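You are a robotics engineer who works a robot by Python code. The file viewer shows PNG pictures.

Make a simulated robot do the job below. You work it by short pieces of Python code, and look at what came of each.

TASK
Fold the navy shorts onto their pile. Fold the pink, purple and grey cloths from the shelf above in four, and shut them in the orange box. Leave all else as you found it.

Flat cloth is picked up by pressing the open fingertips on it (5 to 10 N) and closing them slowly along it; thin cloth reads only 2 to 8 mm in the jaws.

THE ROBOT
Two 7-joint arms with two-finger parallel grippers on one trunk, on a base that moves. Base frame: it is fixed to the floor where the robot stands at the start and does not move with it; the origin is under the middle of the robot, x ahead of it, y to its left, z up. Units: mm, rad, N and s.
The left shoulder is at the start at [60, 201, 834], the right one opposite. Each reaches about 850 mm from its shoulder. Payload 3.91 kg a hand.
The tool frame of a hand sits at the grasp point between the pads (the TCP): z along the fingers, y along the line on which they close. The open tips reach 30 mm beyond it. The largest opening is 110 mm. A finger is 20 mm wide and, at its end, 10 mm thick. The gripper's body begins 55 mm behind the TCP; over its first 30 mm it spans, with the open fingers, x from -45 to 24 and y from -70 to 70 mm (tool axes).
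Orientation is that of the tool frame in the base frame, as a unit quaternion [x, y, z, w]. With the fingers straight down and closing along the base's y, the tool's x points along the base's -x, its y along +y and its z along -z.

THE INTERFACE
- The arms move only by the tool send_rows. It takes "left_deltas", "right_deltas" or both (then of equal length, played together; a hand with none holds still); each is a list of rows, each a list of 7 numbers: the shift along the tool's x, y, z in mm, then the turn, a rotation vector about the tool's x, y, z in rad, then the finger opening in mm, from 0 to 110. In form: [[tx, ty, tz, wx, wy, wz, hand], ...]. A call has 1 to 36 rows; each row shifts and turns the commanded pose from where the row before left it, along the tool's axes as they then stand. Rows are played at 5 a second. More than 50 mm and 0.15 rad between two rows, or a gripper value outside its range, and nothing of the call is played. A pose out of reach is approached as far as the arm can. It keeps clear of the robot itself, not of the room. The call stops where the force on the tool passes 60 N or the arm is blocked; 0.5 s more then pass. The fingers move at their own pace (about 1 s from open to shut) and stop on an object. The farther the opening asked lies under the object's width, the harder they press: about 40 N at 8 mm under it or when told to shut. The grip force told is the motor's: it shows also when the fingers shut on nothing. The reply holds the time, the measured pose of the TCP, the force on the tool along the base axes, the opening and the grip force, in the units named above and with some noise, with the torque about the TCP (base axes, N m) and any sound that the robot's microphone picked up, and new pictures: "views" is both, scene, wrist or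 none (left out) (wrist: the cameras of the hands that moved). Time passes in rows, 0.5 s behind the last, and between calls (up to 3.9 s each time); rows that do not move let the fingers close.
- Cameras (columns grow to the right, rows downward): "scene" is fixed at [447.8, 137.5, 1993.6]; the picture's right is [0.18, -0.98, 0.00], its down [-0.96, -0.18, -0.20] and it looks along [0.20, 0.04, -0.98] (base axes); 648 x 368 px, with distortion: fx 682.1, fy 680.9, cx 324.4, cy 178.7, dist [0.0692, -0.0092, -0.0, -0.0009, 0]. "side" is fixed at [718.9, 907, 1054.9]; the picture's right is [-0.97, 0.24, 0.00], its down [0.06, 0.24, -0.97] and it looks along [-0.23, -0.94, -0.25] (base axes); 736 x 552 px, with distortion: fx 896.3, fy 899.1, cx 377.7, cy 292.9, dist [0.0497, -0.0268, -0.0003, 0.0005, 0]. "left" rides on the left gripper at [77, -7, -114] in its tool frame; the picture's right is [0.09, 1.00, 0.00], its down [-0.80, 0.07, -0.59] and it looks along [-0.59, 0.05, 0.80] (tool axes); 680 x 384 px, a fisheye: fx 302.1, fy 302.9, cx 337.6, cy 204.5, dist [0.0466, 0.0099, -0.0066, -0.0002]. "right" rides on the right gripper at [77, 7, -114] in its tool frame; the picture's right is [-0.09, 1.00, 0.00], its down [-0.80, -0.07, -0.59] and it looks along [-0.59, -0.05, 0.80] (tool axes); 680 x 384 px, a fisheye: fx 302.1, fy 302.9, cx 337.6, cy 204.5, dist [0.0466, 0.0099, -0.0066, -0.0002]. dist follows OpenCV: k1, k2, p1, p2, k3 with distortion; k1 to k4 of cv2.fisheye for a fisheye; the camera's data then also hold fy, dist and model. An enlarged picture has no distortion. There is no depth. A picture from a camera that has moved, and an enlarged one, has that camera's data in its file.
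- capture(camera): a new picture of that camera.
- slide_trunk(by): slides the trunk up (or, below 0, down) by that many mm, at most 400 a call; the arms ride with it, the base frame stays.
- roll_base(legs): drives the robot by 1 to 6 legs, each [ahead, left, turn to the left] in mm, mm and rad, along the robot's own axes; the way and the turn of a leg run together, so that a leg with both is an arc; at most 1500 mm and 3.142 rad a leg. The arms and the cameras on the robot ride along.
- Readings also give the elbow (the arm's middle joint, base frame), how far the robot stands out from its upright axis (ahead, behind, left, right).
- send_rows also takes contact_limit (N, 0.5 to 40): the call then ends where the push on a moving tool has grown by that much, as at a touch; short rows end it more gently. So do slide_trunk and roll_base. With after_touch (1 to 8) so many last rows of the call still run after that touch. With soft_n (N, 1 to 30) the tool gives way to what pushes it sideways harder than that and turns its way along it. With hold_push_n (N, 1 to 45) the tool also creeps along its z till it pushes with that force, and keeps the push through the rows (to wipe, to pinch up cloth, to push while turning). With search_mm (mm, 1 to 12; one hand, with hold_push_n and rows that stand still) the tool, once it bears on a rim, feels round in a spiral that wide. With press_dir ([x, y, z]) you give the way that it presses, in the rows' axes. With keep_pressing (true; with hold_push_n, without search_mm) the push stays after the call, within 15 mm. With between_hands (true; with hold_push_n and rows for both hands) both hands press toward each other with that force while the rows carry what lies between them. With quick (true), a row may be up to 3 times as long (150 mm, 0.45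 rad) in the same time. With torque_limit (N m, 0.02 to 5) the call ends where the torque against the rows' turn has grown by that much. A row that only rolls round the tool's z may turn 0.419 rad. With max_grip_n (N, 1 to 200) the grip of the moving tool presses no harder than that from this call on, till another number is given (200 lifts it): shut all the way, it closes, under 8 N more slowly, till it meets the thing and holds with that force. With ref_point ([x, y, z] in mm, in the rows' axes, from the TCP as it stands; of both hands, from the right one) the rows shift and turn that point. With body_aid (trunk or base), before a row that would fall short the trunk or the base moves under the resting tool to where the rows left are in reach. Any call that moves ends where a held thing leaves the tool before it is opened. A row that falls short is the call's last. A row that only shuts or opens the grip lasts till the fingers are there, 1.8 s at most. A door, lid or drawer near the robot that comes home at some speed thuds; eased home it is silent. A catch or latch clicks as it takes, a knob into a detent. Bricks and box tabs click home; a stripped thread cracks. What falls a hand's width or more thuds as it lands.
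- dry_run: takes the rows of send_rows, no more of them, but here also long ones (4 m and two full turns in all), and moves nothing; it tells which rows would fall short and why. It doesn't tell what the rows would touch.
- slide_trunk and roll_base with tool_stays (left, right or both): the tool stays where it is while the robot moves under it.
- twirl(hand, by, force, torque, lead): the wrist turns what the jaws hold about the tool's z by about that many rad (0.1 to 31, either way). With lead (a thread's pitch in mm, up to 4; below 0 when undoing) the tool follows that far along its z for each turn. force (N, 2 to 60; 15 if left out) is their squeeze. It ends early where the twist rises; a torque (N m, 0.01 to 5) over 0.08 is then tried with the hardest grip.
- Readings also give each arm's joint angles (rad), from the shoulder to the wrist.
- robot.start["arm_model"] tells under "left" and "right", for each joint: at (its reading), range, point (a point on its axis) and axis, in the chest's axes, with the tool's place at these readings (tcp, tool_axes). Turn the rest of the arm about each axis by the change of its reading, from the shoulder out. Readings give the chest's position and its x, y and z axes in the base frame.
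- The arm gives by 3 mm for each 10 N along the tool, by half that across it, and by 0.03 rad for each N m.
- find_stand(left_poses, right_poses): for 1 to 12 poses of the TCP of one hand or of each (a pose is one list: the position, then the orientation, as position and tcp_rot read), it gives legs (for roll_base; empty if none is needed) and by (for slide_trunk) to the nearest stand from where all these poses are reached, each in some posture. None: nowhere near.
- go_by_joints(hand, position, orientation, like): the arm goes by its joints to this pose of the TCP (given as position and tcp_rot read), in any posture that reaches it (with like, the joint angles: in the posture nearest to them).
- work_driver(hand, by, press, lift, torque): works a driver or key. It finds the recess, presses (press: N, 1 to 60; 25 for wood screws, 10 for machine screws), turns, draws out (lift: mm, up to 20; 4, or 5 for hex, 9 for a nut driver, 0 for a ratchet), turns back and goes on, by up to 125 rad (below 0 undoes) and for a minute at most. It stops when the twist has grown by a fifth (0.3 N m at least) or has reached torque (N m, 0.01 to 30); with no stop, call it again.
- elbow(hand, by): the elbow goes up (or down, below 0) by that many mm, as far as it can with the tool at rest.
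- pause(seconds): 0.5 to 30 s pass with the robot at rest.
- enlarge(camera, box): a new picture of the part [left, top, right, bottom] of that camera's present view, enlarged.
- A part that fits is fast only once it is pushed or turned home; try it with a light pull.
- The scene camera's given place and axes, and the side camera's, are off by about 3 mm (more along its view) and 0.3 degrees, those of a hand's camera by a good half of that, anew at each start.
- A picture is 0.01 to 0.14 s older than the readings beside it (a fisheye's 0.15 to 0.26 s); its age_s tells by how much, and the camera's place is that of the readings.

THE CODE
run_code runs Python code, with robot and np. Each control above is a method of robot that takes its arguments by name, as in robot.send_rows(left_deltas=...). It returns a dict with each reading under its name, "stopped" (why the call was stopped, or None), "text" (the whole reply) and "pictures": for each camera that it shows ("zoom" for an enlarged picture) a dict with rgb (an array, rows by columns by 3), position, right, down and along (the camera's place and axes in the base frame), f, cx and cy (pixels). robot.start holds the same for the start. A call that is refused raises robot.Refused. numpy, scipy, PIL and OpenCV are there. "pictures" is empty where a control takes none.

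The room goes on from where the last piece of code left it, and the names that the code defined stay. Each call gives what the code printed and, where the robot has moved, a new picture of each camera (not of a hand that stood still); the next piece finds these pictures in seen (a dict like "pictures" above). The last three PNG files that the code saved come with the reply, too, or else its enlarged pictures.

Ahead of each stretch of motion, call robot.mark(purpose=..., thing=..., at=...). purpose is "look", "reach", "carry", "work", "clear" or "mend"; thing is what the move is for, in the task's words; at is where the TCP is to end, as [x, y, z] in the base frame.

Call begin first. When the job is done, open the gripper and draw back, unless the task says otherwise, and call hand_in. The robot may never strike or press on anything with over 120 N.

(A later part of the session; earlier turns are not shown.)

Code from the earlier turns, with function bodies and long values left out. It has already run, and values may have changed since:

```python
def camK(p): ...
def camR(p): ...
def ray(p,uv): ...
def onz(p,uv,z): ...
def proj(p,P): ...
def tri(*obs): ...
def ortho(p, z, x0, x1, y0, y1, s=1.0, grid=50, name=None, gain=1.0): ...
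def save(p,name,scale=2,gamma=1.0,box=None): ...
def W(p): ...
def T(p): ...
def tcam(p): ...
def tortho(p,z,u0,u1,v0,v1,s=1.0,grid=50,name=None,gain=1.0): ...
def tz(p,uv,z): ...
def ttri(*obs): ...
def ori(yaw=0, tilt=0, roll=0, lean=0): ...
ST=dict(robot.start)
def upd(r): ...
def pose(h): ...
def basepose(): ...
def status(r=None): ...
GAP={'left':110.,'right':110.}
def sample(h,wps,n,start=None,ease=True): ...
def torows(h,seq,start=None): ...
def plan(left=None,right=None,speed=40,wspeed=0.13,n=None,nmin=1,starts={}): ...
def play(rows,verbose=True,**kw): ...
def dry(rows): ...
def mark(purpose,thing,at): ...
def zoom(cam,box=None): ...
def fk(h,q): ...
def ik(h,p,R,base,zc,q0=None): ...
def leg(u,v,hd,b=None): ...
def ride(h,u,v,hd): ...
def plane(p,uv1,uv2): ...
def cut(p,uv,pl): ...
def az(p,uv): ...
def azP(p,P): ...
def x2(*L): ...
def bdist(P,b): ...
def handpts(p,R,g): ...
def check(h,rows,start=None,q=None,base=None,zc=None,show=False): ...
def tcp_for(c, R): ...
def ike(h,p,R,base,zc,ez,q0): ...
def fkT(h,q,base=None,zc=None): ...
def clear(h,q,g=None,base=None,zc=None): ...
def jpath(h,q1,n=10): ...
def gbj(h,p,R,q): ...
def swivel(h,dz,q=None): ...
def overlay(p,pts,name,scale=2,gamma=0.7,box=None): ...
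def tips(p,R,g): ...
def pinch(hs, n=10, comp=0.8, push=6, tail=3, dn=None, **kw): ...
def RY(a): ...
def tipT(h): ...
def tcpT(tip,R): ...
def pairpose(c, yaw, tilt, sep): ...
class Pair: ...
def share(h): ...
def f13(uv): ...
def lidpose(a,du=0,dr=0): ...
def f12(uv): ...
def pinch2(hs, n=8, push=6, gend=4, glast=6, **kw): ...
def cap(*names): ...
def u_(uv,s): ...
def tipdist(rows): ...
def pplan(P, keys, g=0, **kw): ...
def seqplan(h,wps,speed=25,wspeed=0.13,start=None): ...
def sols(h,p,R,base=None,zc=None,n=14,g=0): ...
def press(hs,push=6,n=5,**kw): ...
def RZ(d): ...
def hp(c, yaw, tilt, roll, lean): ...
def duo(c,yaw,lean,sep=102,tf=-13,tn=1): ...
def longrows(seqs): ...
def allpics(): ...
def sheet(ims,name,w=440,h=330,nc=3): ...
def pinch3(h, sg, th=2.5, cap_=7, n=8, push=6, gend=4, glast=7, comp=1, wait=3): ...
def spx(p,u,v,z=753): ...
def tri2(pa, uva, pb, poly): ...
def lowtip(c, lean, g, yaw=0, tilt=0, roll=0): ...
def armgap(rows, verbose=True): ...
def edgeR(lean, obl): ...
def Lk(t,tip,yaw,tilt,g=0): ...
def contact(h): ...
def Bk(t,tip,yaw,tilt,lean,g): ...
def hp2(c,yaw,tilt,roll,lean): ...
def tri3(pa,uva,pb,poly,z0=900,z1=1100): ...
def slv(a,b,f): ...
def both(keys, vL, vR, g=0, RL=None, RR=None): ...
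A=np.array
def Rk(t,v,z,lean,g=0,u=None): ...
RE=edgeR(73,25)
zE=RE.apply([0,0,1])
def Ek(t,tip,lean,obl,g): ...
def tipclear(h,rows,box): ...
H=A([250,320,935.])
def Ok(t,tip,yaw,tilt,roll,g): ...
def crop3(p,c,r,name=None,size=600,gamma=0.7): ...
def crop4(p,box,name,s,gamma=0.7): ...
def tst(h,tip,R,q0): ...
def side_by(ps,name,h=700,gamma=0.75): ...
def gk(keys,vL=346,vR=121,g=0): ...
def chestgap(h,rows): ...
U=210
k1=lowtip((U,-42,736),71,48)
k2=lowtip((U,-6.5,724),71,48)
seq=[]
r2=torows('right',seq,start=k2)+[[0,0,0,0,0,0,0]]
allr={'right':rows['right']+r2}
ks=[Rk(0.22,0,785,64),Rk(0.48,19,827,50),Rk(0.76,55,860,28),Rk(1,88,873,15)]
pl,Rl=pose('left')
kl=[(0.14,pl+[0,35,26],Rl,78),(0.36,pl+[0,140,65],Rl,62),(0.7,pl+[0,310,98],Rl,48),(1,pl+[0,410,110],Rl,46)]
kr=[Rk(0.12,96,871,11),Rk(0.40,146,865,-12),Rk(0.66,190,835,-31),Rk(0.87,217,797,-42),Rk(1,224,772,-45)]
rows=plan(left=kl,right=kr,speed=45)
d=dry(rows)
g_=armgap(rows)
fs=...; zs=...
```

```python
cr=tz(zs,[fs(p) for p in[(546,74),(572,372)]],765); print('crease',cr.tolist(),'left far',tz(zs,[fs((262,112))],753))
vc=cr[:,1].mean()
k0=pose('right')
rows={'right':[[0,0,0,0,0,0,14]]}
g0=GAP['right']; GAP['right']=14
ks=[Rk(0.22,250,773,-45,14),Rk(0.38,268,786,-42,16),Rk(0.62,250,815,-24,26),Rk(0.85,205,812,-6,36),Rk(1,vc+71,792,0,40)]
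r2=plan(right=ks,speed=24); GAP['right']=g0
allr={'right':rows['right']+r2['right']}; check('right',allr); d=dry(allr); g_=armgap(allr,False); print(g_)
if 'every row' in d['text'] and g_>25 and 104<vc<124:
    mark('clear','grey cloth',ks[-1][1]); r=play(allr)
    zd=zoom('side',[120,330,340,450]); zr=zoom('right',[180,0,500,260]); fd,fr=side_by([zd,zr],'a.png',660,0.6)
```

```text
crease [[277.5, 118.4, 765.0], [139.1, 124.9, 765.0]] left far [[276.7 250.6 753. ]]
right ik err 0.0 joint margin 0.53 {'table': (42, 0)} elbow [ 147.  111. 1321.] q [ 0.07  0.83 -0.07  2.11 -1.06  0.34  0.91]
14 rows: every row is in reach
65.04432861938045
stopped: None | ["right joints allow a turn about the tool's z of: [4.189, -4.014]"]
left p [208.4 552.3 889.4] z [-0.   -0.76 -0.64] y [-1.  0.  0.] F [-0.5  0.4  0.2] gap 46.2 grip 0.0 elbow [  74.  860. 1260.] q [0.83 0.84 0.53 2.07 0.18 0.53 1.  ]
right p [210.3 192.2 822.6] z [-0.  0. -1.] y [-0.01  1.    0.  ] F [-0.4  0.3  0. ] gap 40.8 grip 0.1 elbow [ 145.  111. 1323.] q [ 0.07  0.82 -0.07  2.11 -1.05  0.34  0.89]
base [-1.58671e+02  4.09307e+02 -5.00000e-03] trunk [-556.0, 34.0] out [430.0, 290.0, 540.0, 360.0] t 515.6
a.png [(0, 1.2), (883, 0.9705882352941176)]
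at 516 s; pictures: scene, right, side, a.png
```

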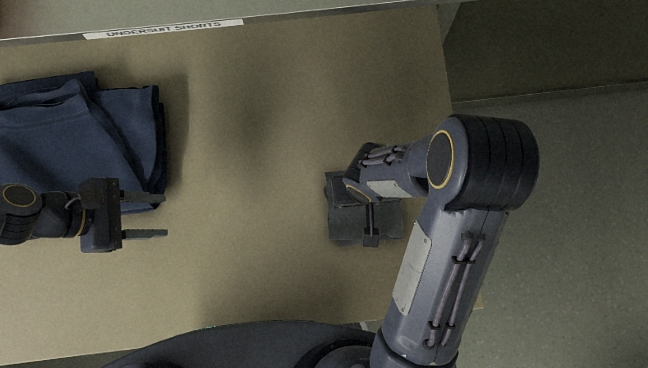

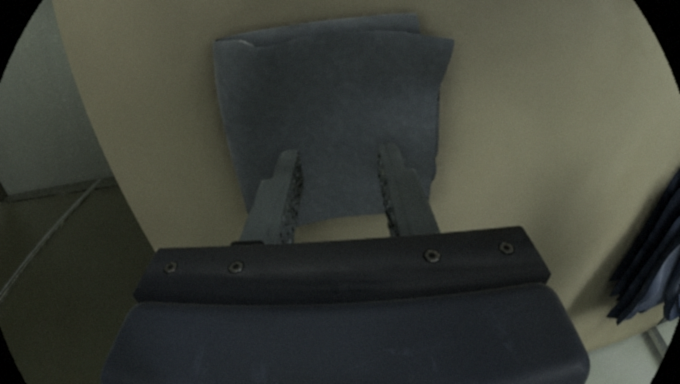

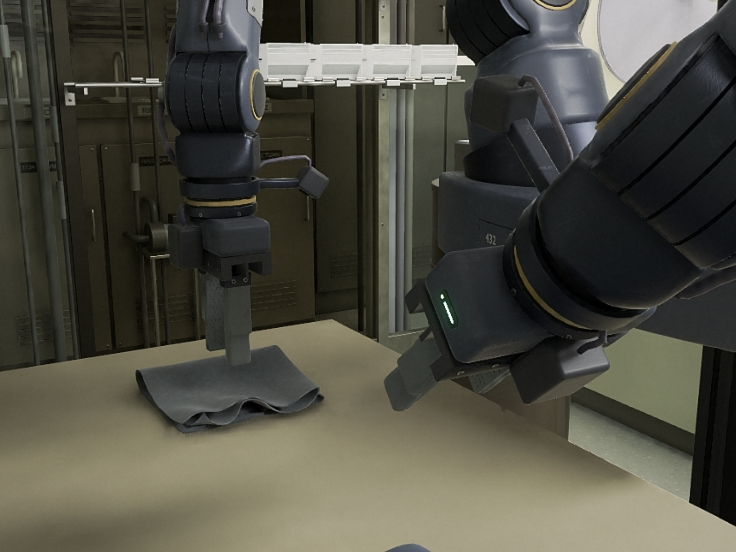

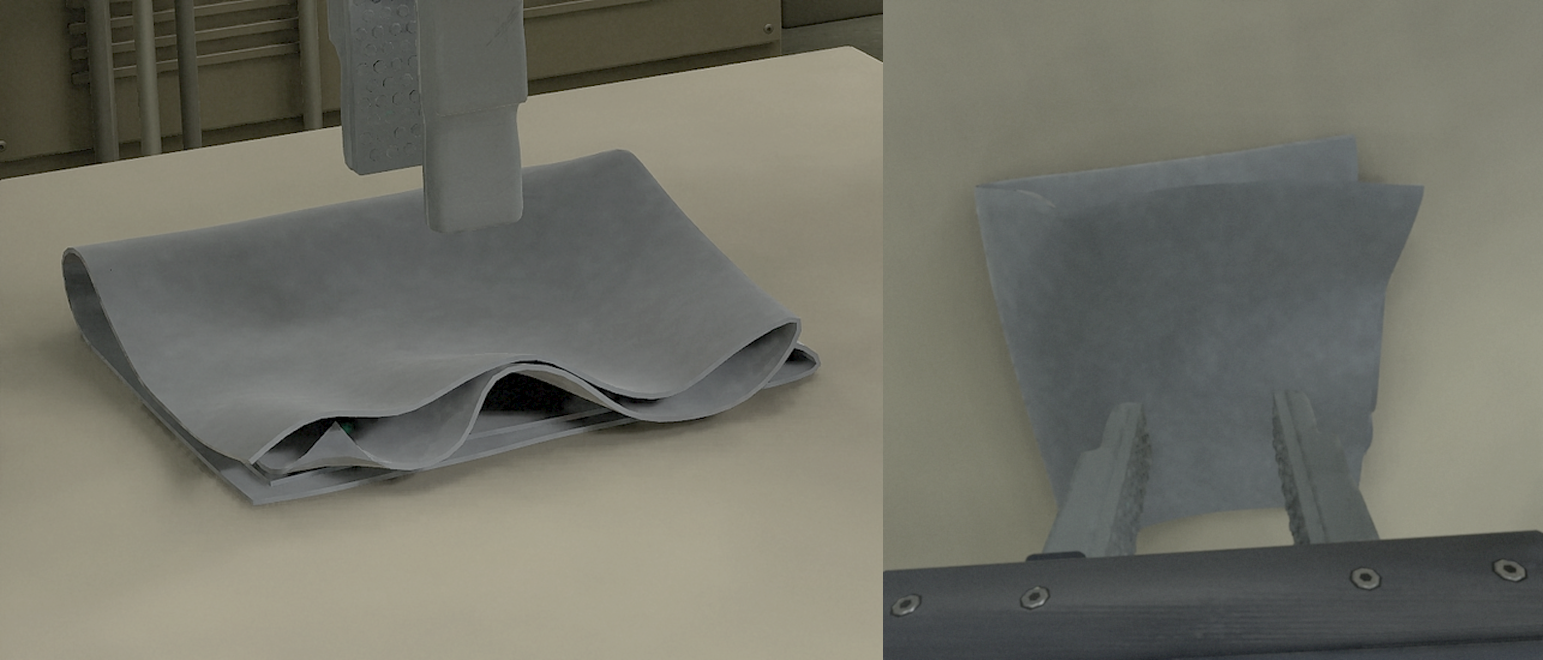

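```python
print(tz(zr,[fr(p) for p in[(1423,187),(1354,135),(975,185)]],760).tolist())
k=hp((210,192,757),0,0,0,0)
rows=plan(right=[(1,*k,40)],speed=16)
mark('reach','grey cloth',k[0]); play(rows,verbose=False)
r=press(['right'],5,n=4); print(tipT('right'))
if np.array(ST['right_ft_force'])[2]<2.5: r=press(['right'],5,n=2)
p,R=pose('right'); e=p+[-3,-153,0]
rows=plan(right=[(1,e,RZ(2.7)*R,GAP['right'])],speed=20); d=dry(rows)
if 'every row' in d['text'] and np.array(ST['right_ft_force'])[2]>2.5:
    mark('carry','grey cloth',e); r=play(rows,hold_push_n=5,press_dir=[0,0,1]); print(tipT('right'))
    pc=spx(seen['scene'],207,30); zs=zoom('scene',[pc[0]-90,pc[1]-60,pc[0]+90,pc[1]+60]); zr=zoom('right',[140,0,540,260]); fs,fr=side_by([zs,zr],'a.png',620,0.6)
```

```text
[[152.5, 264.9, 760.0], [137.6, 242.5, 760.0], [140.6, 127.7, 760.0]]
stopped: None | ["right joints allow a turn about the tool's z of: [4.189, -4.189]"]
left p [208.3 552.5 889.4] z [-0.   -0.76 -0.64] y [-1.  0.  0.] F [-0.5  0.3  0.1] gap 46.2 grip 0.1 elbow [  74.  860. 1260.] q [0.83 0.84 0.53 2.07 0.18 0.53 1.  ]
right p [209.6 192.9 784. ] z [ 0.  0. -1.] y [0. 1. 0.] F [-0.7  0.6  6. ] gap 39.8 grip 0.0 elbow [ 174.  141. 1296.] q [-0.01  0.96 -0.21  2.07 -1.13  0.2   1.01]
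base [-1.58671e+02  4.09307e+02 -5.00000e-03] trunk [-556.0, 34.0] out [420.0, 290.0, 540.0, 320.0] t 518.8
[209.5742928  192.91901357 754.        ]
10 rows: every row is in reach
stopped: None | ["right joints allow a turn about the tool's z of: [4.538, -3.491]"]
left p [208.4 552.1 889.5] z [-0.   -0.76 -0.64] y [-1.  0.  0.] F [-0.5  0.4  0.1] gap 46.2 grip 0.1 elbow [  74.  860. 1260.] q [0.83 0.84 0.53 2.07 0.18 0.53 1.  ]
right p [207.2  40.4 784. ] z [-0.    0.01 -1.  ] y [-0.04  1.    0.01] F [-0.2  1.8  5. ] gap 39.8 grip 0.5 elbow [ 101.   -4. 1281.] q [ 0.6   0.82  0.04  1.93 -1.02  0.36  0.33]
base [-1.58671e+02  4.09307e+02 -5.00000e-03] trunk [-556.0, 34.0] out [420.0, 290.0, 540.0, 480.0] t 521.2
[207.20463237  40.55656188 754.00059994]
a.png [(0, 1.6666666666666667), (1080, 0.9117647058823529)]
at 521 s; pictures: scene, right, side, a.png
```

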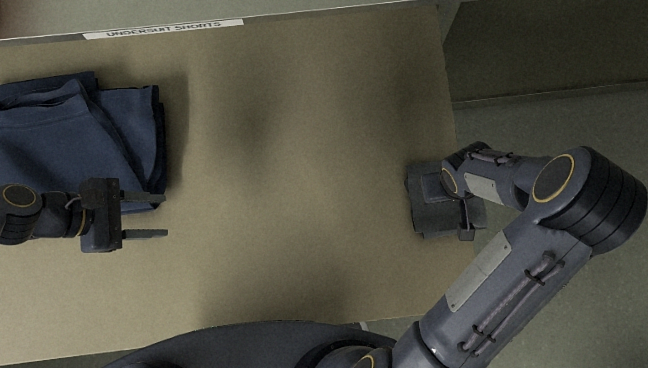

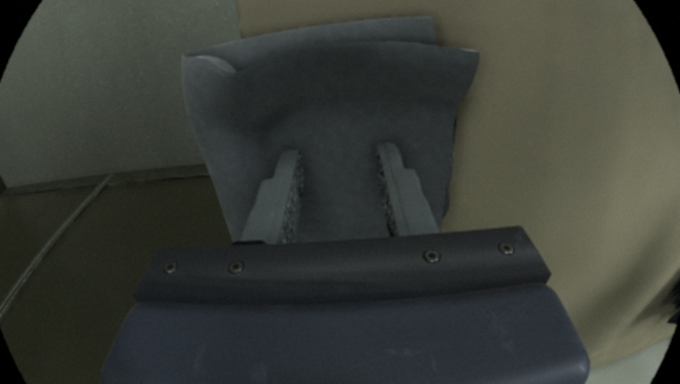

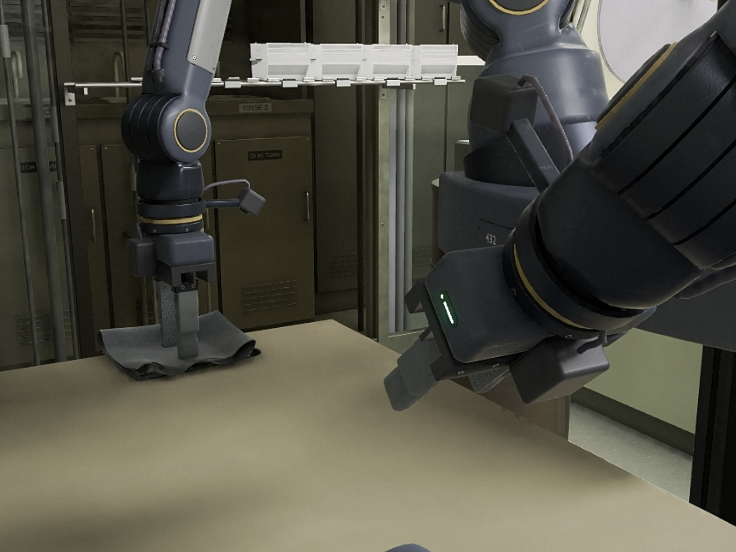

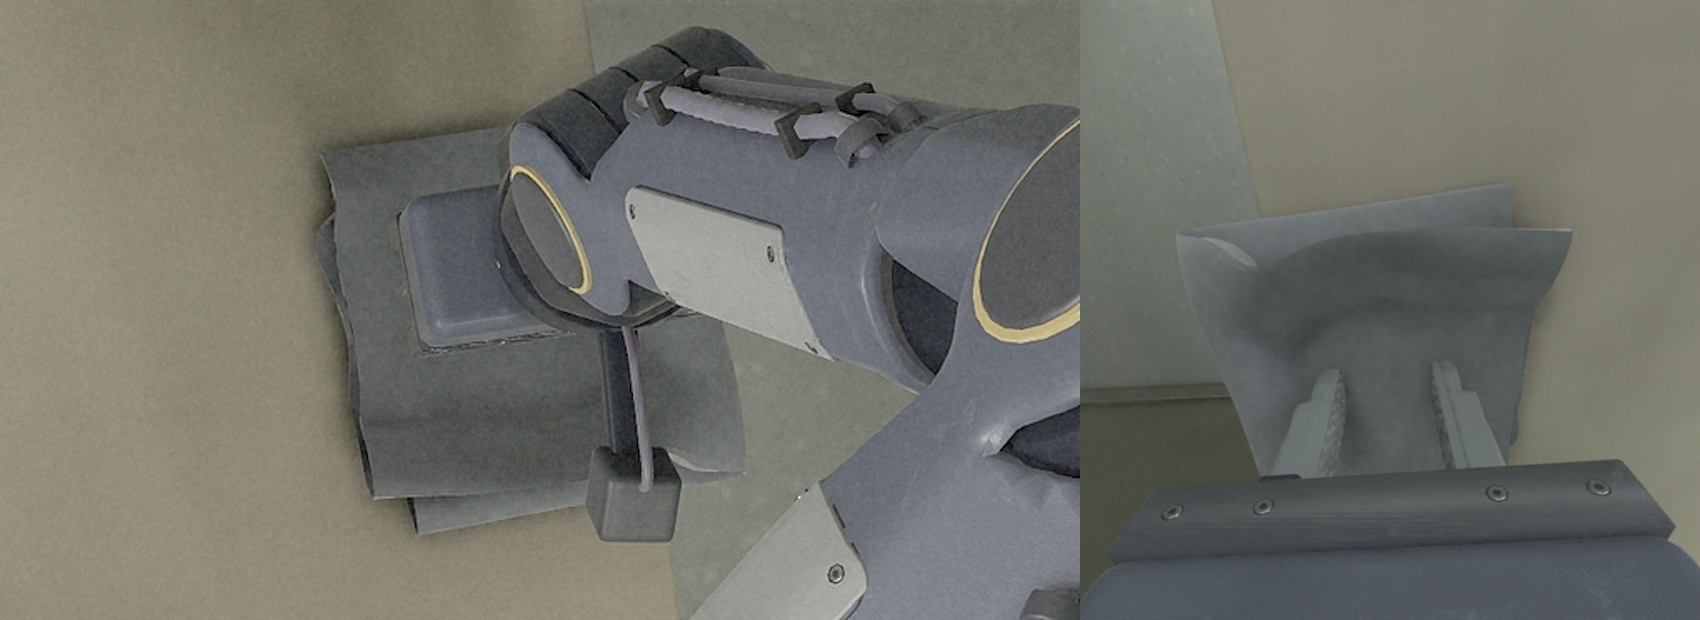

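```python
print(ttri((zs,fs((745,473))),(zr,fr((1176,236)))))
cE=A([182,-8,750.])
ks=[Ek(0.16,(207,36,795),3,1,40),Ek(0.45,(190,-24,828),34,12,48),Ek(0.78,(160,-68,797),64,22,60),Ek(1,cE-58*zE,73,25,66)]
rows=plan(right=ks,speed=35); check('right',rows); d=dry(rows)
tc=tipclear('right',rows,([139,-33,745],[278,108,785])); print(tc)
if 'every row' in d['text'] and min(tc[3:])>10:
    mark('reach','grey cloth',ks[-1][1]); r=play(rows)
    pc=spx(seen['scene'],207,0); zs=zoom('scene',[pc[0]-90,pc[1]-60,pc[0]+90,pc[1]+60]); zr=zoom('right',[230,0,450,260]); fs,fr=side_by([zs,zr],'a.png',660,0.6)
```

```text
(array([143.1, -31.1, 754.7]), [0.7, 0.7])
right ik err 0.0 joint margin 0.47 {'table': (-18, 16)} elbow [-123. -122. 1040.] q [ 1.63  1.44  0.83  0.99 -0.08  1.53 -0.9 ]
17 rows: every row is in reach
[0, 0, 6, 12, 17, 21, 25, 30, 32, 36, 41, 44, 41, 34, 27, 19, 16]
stopped: None | ["right joints allow a turn about the tool's z of: [4.363, -2.443]"]
left p [208.6 551.3 889.5] z [-0.   -0.76 -0.64] y [-1.  0.  0.] F [-0.5  0.5  0.2] gap 46.2 grip 0.0 elbow [  74.  860. 1260.] q [0.83 0.84 0.53 2.06 0.18 0.53 1.  ]
right p [145.  -84.9 772.9] z [ 0.42  0.87 -0.27] y [0.   0.29 0.96] F [-0.2 -0.  -0.2] gap 66.6 grip 0.0 elbow [-122. -123. 1043.] q [ 1.62  1.43  0.82  1.   -0.06  1.53 -0.91]
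base [-1.58671e+02  4.09307e+02 -5.00000e-03] trunk [-557.0, 33.0] out [420.0, 290.0, 530.0, 720.0] t 525.8
a.png [(0, 1.7741935483870968), (1150, 0.9705882352941176)]
at 526 s; pictures: scene, right, side, a.png
```

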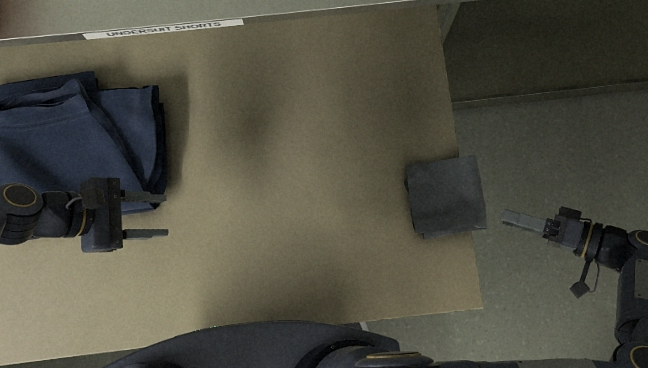

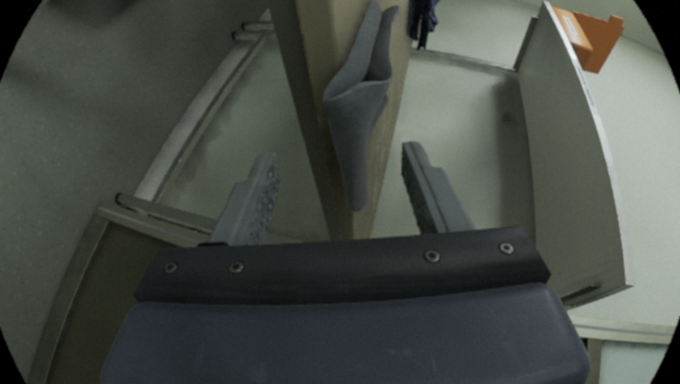

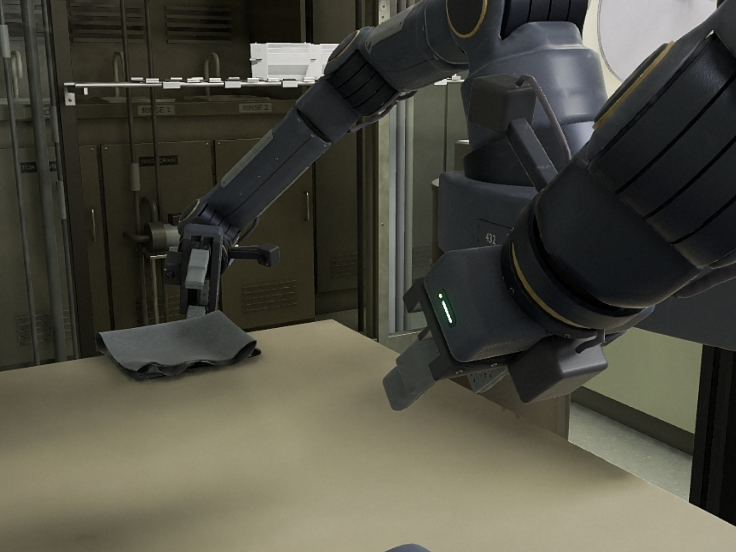

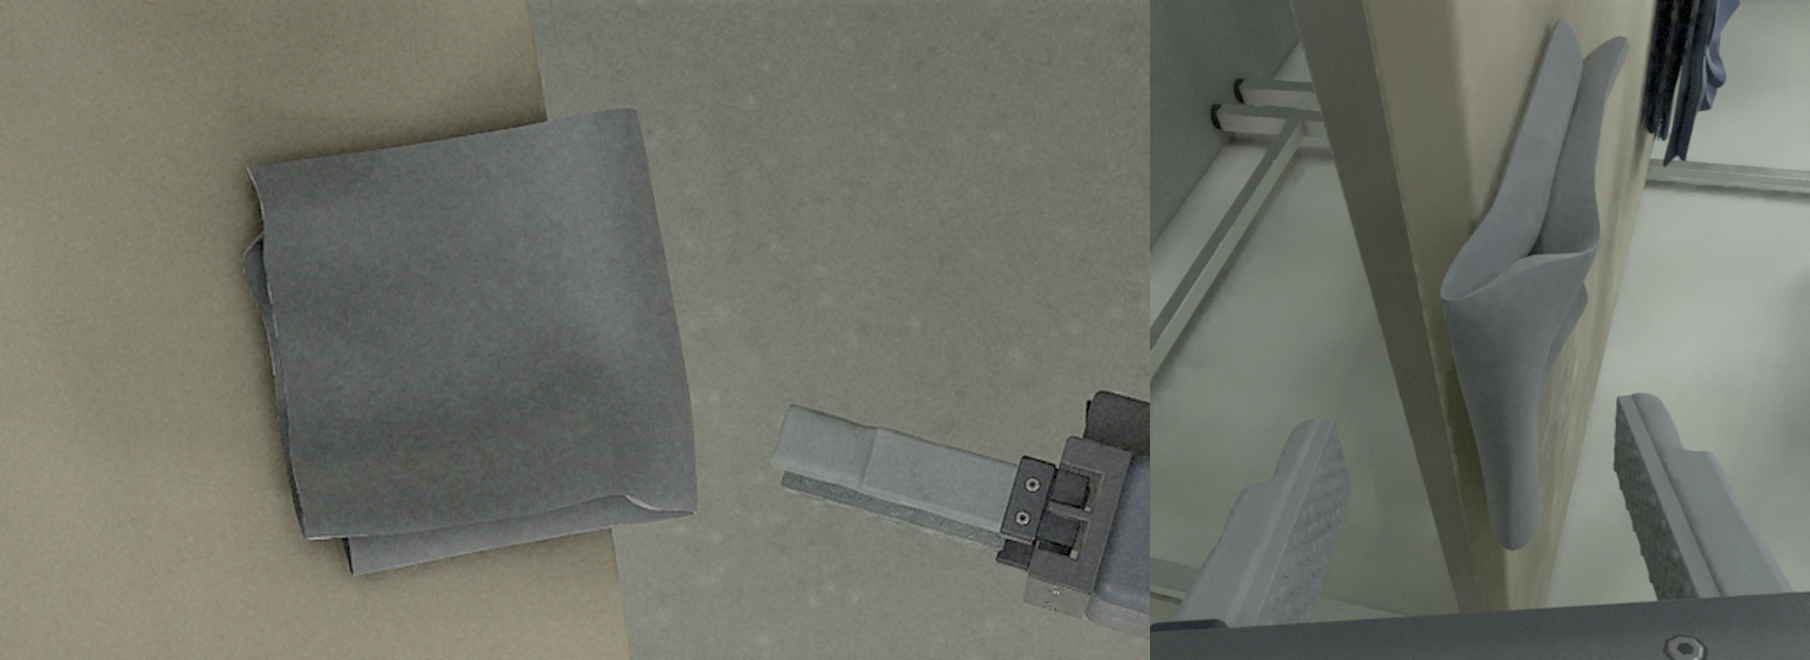

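```python
cE=A([186,-8,752.])
k=(tcpT(cE,RE),RE)
rows=plan(right=[(1,*k,63)],speed=20)
seq=[(tcpT(cE+A([0,-3,3])*f,RE),RE,63*(1-f)) for f in np.arange(1,7)/6]
rows['right']+=torows('right',seq,start=k)+[[0,0,0,0,0,0,0]]
print(tipclear('right',rows,([0,-1.5,720],[700,900,750]))); d=dry(rows)
if 'every row' in d['text']:
    mark('reach','grey cloth',seq[-1][0]); r=play(rows)
    zr=zoom('right',[230,0,450,260]); save(zr,'zr.png',1.0,0.7)
kr=[Ek(0.14,(185,-4,795),52,25,0),Ek(0.32,(187,28,848),24,25,0),Ek(0.5,(194,85,897),0,26,0),Ok(0.76,(222,215,930),48,27,0,0),Ok(1,H,90,27,0,0)]
kl=[Lk(0.5,(232,490,960),-90,42,50),Lk(1,H+[0,85,75],-90,33,52)]
rowsH=plan(left=kl,right=kr,speed=45); check('right',rowsH); check('left',rowsH); d=dry(rowsH); g_=armgap(rowsH,False)
if 'every row' in d['text'] and g_>40 and 3.6<ST['right_finger_gap']<8:
    mark('carry','grey cloth',kr[-1][1]); r=play(rowsH)
    pc=proj(tcam(seen['side']),A([[250,345,880.]]))[0]
    zd=zoom('side',[pc[0]-150,pc[1]-150,pc[0]+150,pc[1]+150]); zl=zoom('left',[200,0,480,240]); zr=zoom('right',[200,0,480,260]); fd,fl,fr=side_by([zd,zl,zr],'a.png',540,0.6)
```

```text
[53, 37, 22, 12, 11, 10, 9, 8, 6, 7, 7]
11 rows: every row is in reach
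stopped: None | ["right joints allow a turn about the tool's z of: [4.363, -2.618]"]
left p [208.3 551.4 889.6] z [-0.   -0.76 -0.64] y [-1.  0.  0.] F [-0.5  0.5  0.1] gap 46.2 grip 0.1 elbow [  74.  860. 1260.] q [0.83 0.84 0.53 2.06 0.18 0.53 1.  ]
right p [172.7 -37.2 763.1] z [ 0.42  0.87 -0.26] y [-0.01  0.29  0.96] F [0.1 0.6 1.1] gap 4.4 grip 7.7 elbow [-114. -122. 1039.] q [ 1.6   1.44  0.81  1.14 -0.05  1.37 -0.9 ]
base [-1.58671e+02  4.09307e+02 -5.00000e-03] trunk [-557.0, 33.0] out [420.0, 290.0, 530.0, 680.0] t 534.1
right ik err 0.0 joint margin 0.22 {'shelf': (87, 26), 'table': (-21, 0)} elbow [  82.   49. 1350.] q [ 0.35  0.61  0.5   2.   -0.29  0.6  -1.27]
left ik err 0.0 joint margin 0.57 {'shelf': (87, 25)} elbow [  70.  713. 1388.] q [0.02 0.52 0.39 1.94 0.04 0.65 1.85]
27 rows: every row is in reach
stopped: None | ["left joints allow a turn about the tool's z of: [5.76, -1.92]", "right joints allow a turn about the tool's z of: [5.411, -2.443]"]
left p [ 250.8  422.9 1034.3] z [-0.   -0.55 -0.84] y [-1. -0.  0.] F [-0.3  0.4  0.2] gap 52.4 grip 0.1 elbow [  68.  712. 1390.] q [0.01 0.51 0.37 1.94 0.06 0.65 1.83]
right p [251.8 306.9 959.8] z [-0.    0.45 -0.89] y [-1. -0.  0.] F [ 0.  -0.3 -0.6] gap 4.1 grip 6.9 elbow [  84.   37. 1339.] q [ 0.41  0.65  0.59  1.99 -0.4   0.62 -1.17]
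base [-1.58671e+02  4.09307e+02 -5.00000e-03] trunk [-557.0, 33.0] out [470.0, 290.0, 380.0, 450.0] t 540.7
a.png [(0, 0.9818181818181818), (723, 0.7941176470588235), (1263, 0.7941176470588235)]
at 541 s; pictures: scene, right, left, side, zr.png, a.png
```

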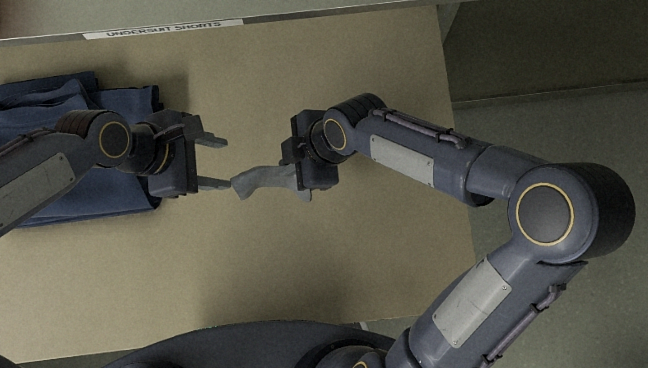

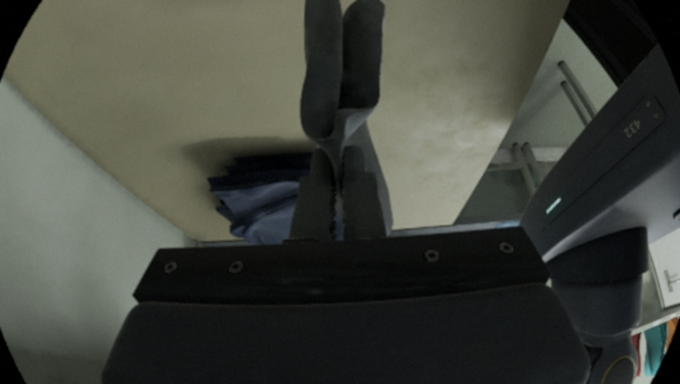

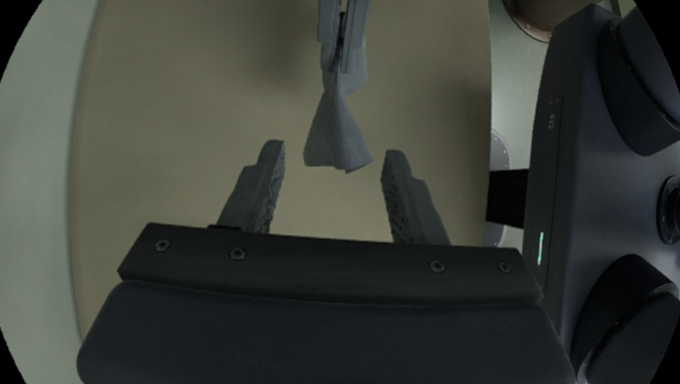

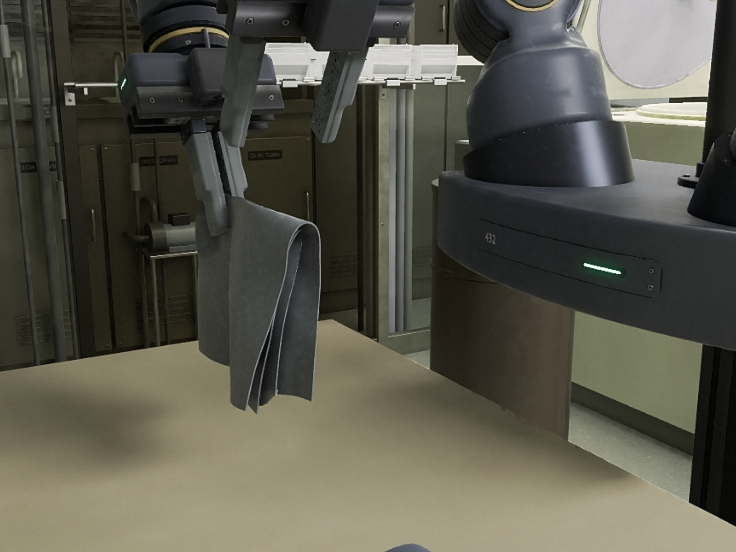

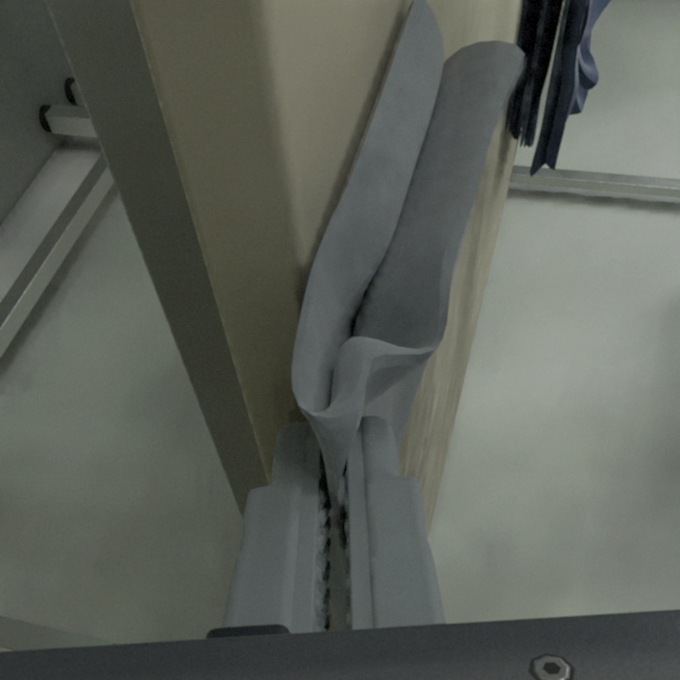

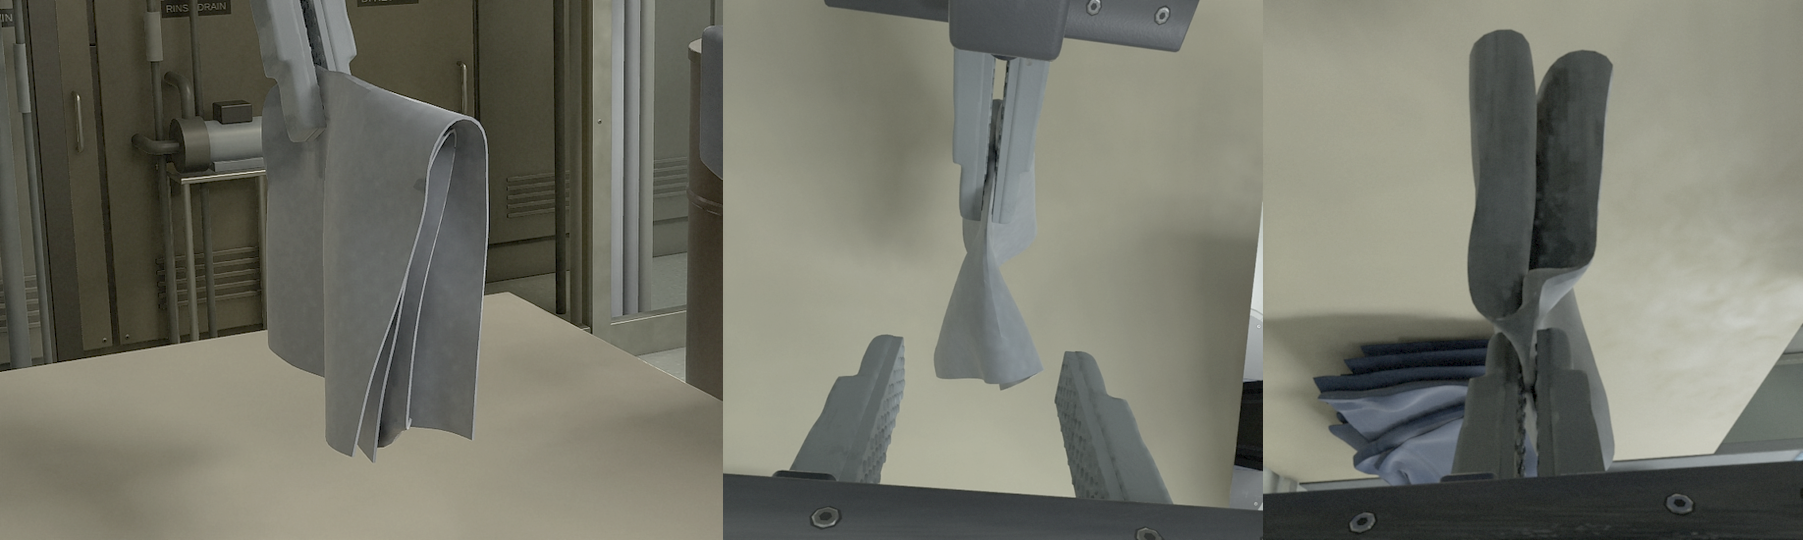

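```python
print(tipT('right'), ttri((zd,fd((468,119))),(zl,fl((1003,388)))))
k=Lk(1,(251.5,347,932),-91,33,46)
rows=plan(left=[Lk(0.55,(250,368,967),-91,33,52),k],speed=26)
rows['left']+=[[0,0,0,0,0,0,0]]
d=dry(rows); g_=armgap(rows)
if 'every row' in d['text']:
    mark('reach','grey cloth',k[1]); r=play(rows)
    zd=zoom('side',[pc[0]-150,pc[1]-150,pc[0]+150,pc[1]+150]); save(zd,'zd.png',1.0,0.7)
```

```text
[251.60698098 320.31600869 932.97185458] (array([236.3, 411.9, 951.1]), [3.0, 3.0])
6 rows: every row is in reach
arm gap [74. 60. 39. 22. 17. 10.]
stopped: None | ["left joints allow a turn about the tool's z of: [5.934, -1.92]"]
left p [252.1 363.1 957.2] z [-0.01 -0.54 -0.84] y [-1.    0.01  0.  ] F [-0.2  0.8  0.4] gap 3.4 grip 39.9 elbow [ 136.  665. 1349.] q [-0.12  0.77  0.31  1.91 -0.01  0.41  1.91]
right p [251.3 306.6 958.9] z [-0.01  0.45 -0.89] y [-1.   -0.    0.01] F [-0.3 -0.5 -0.8] gap 4.1 grip 7.4 elbow [  83.   37. 1338.] q [ 0.41  0.65  0.59  1.99 -0.4   0.62 -1.17]
base [-1.58671e+02  4.09307e+02 -5.00000e-03] trunk [-557.0, 33.0] out [470.0, 290.0, 330.0, 450.0] t 544.2
at 544 s; pictures: scene, left, side, zd.png
```

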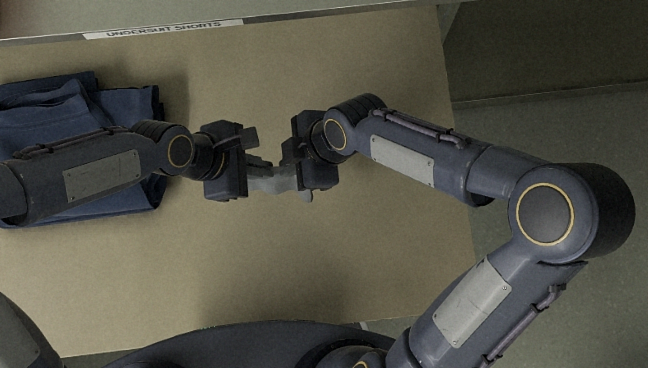

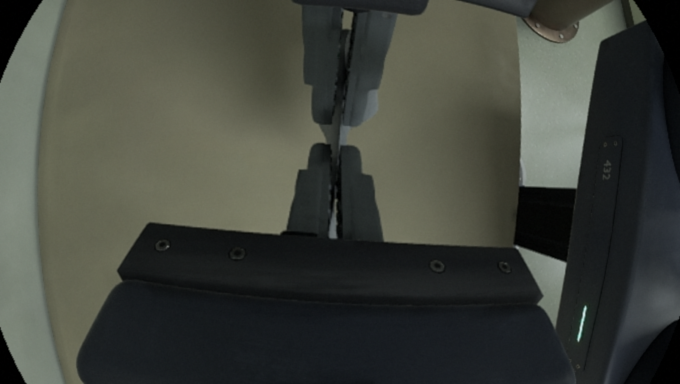

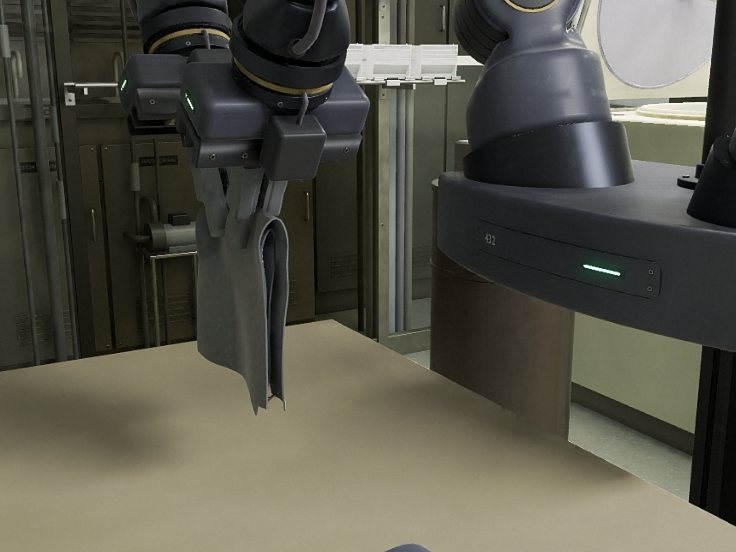

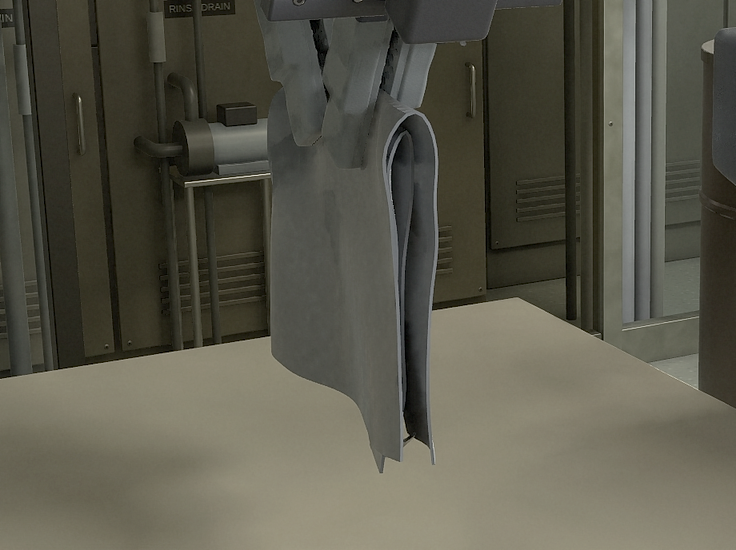

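```python
r0={'right':[[0,0,0,0,0,0,36]]}
g0=GAP['right']; GAP['right']=36
pr,Rr=pose('right'); tr=tipT('right')
kr=[Ok(0.10,tr+[0,-28,34],90,29,0,36),Ok(0.28,(232,225,990),90,32,0,45),Ok(0.45,(210,170,1000),90,34,0,55),Ok(1,(210,170,1000),90,34,0,55)]
tl=tipT('left')
kl=[Lk(0.05,tl+[0,1,1],-90.5,33),Lk(0.16,(262,372,975),-90,33),Lk(0.38,(298,440,1120),-88,33),Lk(0.62,(312,490,1290),-72,34),Lk(0.82,(390,545,1352),-42,36),Lk(1,(488,595,1352),-14,37)]
rows=plan(left=kl,right=kr,speed=45); check('right',rows); check('left',rows); d=dry(rows); g_=armgap(rows); GAP['right']=g0
if 'every row' in d['text'] and g_>5:
    mark('clear','grey cloth',kr[-1][1]); play(r0,verbose=False)
    mark('carry','grey cloth',kl[-1][1]); r=play(rows)
    ZB6=zoom('left',[40,20,400,260]); save(ZB6,'zl.png',1.3,0.7)
```

```text
right ik err 0.0 joint margin 0.66 {'shelf': (84, 0)} elbow [ -44.   -4. 1370.] q [ 1.09  0.37  0.84  1.96 -0.05  1.   -1.81]
left ik err 0.0 joint margin 0.05 {'shelf': (35, 8), 'box': (79, 22)} elbow [  70.  640. 1404.] q [-0.4   0.57 -0.33  0.61 -0.06  1.39  2.95]
23 rows: every row is in reach
arm gap [ 19.  33.  53.  78. 109. 146. 186. 230. 269. 298. 317. 337. 358. 379.
 400. 424. 448. 469. 487. 506. 519. 530. 524.]
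stopped: None | ["left joints allow a turn about the tool's z of: [6.109, 0.0]", "right joints allow a turn about the tool's z of: [5.236, -2.269]"]
left p [ 469.7  601.8 1376.1] z [ 0.59 -0.15 -0.8 ] y [-0.24 -0.97  0.01] F [-0.4  0.4  0. ] gap 3.4 grip 39.7 elbow [  69.  661. 1401.] q [-0.29  0.55 -0.06  0.62 -0.25  1.39  3.01]
right p [ 209.4  153.5 1024.9] z [ 0.01  0.56 -0.83] y [-1.    0.01 -0.  ] F [-0.1  0.  -0.3] gap 55.1 grip 0.2 elbow [ -49.   -3. 1372.] q [ 1.1   0.37  0.86  1.97 -0.04  0.99 -1.82]
base [-1.58671e+02  4.09307e+02 -5.00000e-03] trunk [-557.0, 33.0] out [660.0, 290.0, 320.0, 480.0] t 550.7
at 551 s; pictures: scene, right, left, side, zl.png
```

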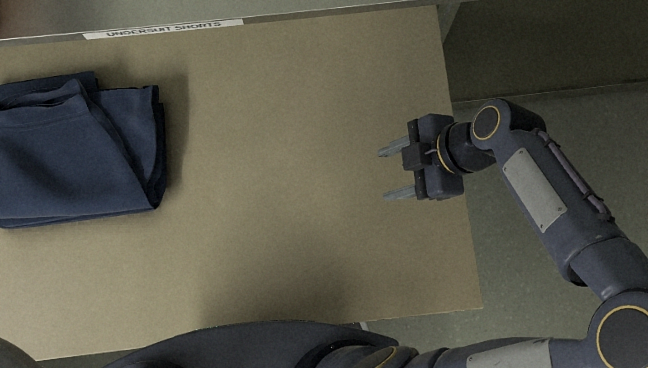

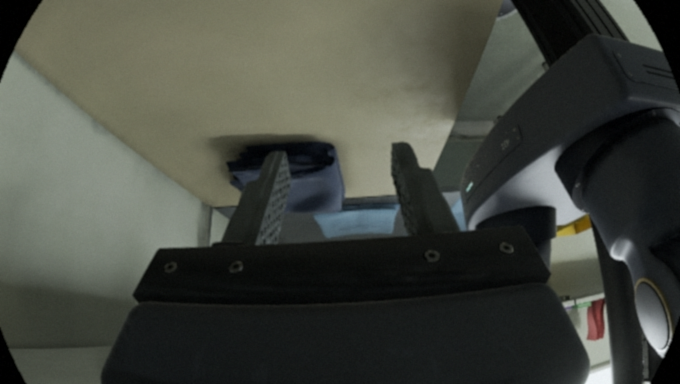

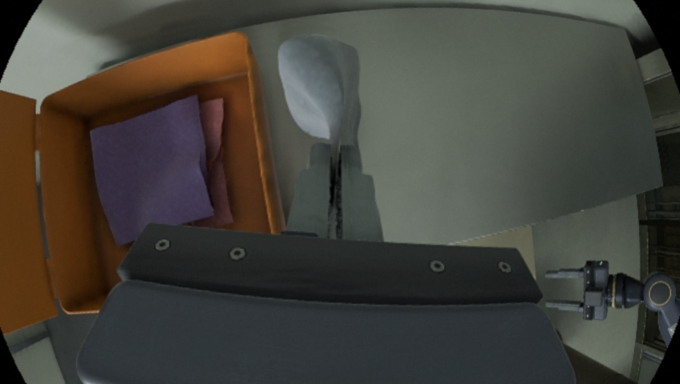

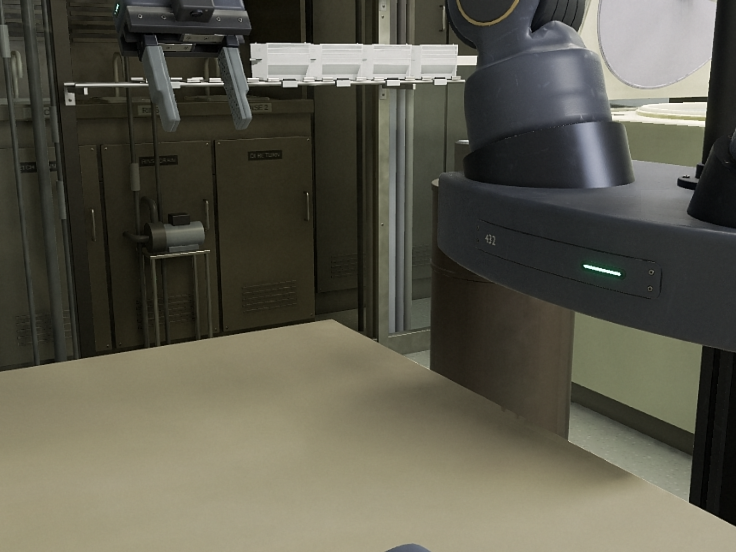

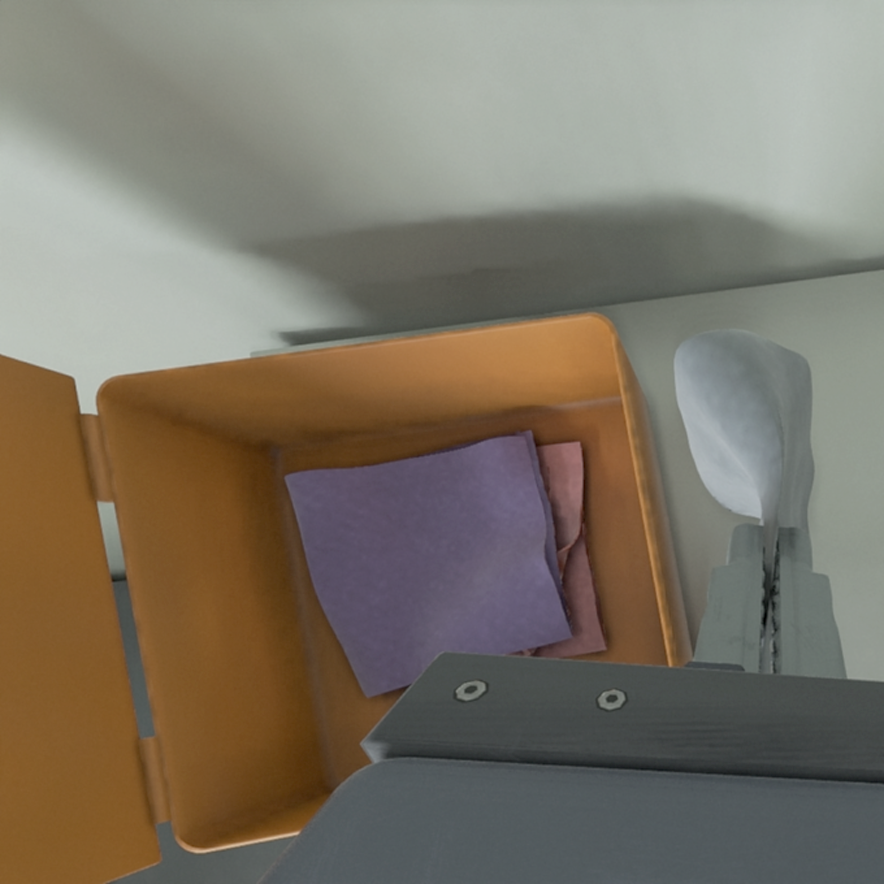

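```python
kl=[Lk(0.3,(513,665,1320),-10,35),Lk(0.56,(525,720,1292),-6,34),Lk(0.8,(530,765,1265),-4,33),Lk(1,(531,798,1237),-3,33)]
rows=plan(left=kl,speed=24); check('left',rows); d=dry(rows)
if 'every row' in d['text']:
    mark('carry','grey cloth',kl[-1][1]); r=play(rows)
    zl=zoom('left',[140,0,540,260]); save(zl,'zl.png',1.3,0.6)
```

```text
left ik err 0.0 joint margin 0.05 {'shelf': (42, 12), 'box': (0, 7), 'lid': (33, 12)} elbow [ 117.  712. 1352.] q [ 0.07  0.69 -0.26  0.53  0.03  1.3   2.77]
13 rows: every row is in reach
stopped: None | ["left joints allow a turn about the tool's z of: [5.934, -0.175]"]
left p [ 514.4  799.8 1261.9] z [ 0.54 -0.03 -0.84] y [-0.05 -1.    0.  ] F [-0.3  0.2  0.7] gap 3.4 grip 39.7 elbow [ 111.  724. 1351.] q [ 0.13  0.68 -0.08  0.54 -0.12  1.3   2.82]
right p [ 209.7  153.9 1024.9] z [ 0.01  0.56 -0.83] y [-1.    0.01 -0.  ] F [ 0.1 -0.2 -0.2] gap 55.1 grip 0.1 elbow [ -49.   -3. 1372.] q [ 1.1   0.37  0.86  1.97 -0.04  0.99 -1.82]
base [-1.58671e+02  4.09307e+02 -5.00000e-03] trunk [-557.0, 33.0] out [700.0, 290.0, 460.0, 480.0] t 553.7
at 554 s; pictures: scene, left, side, zl.png
```

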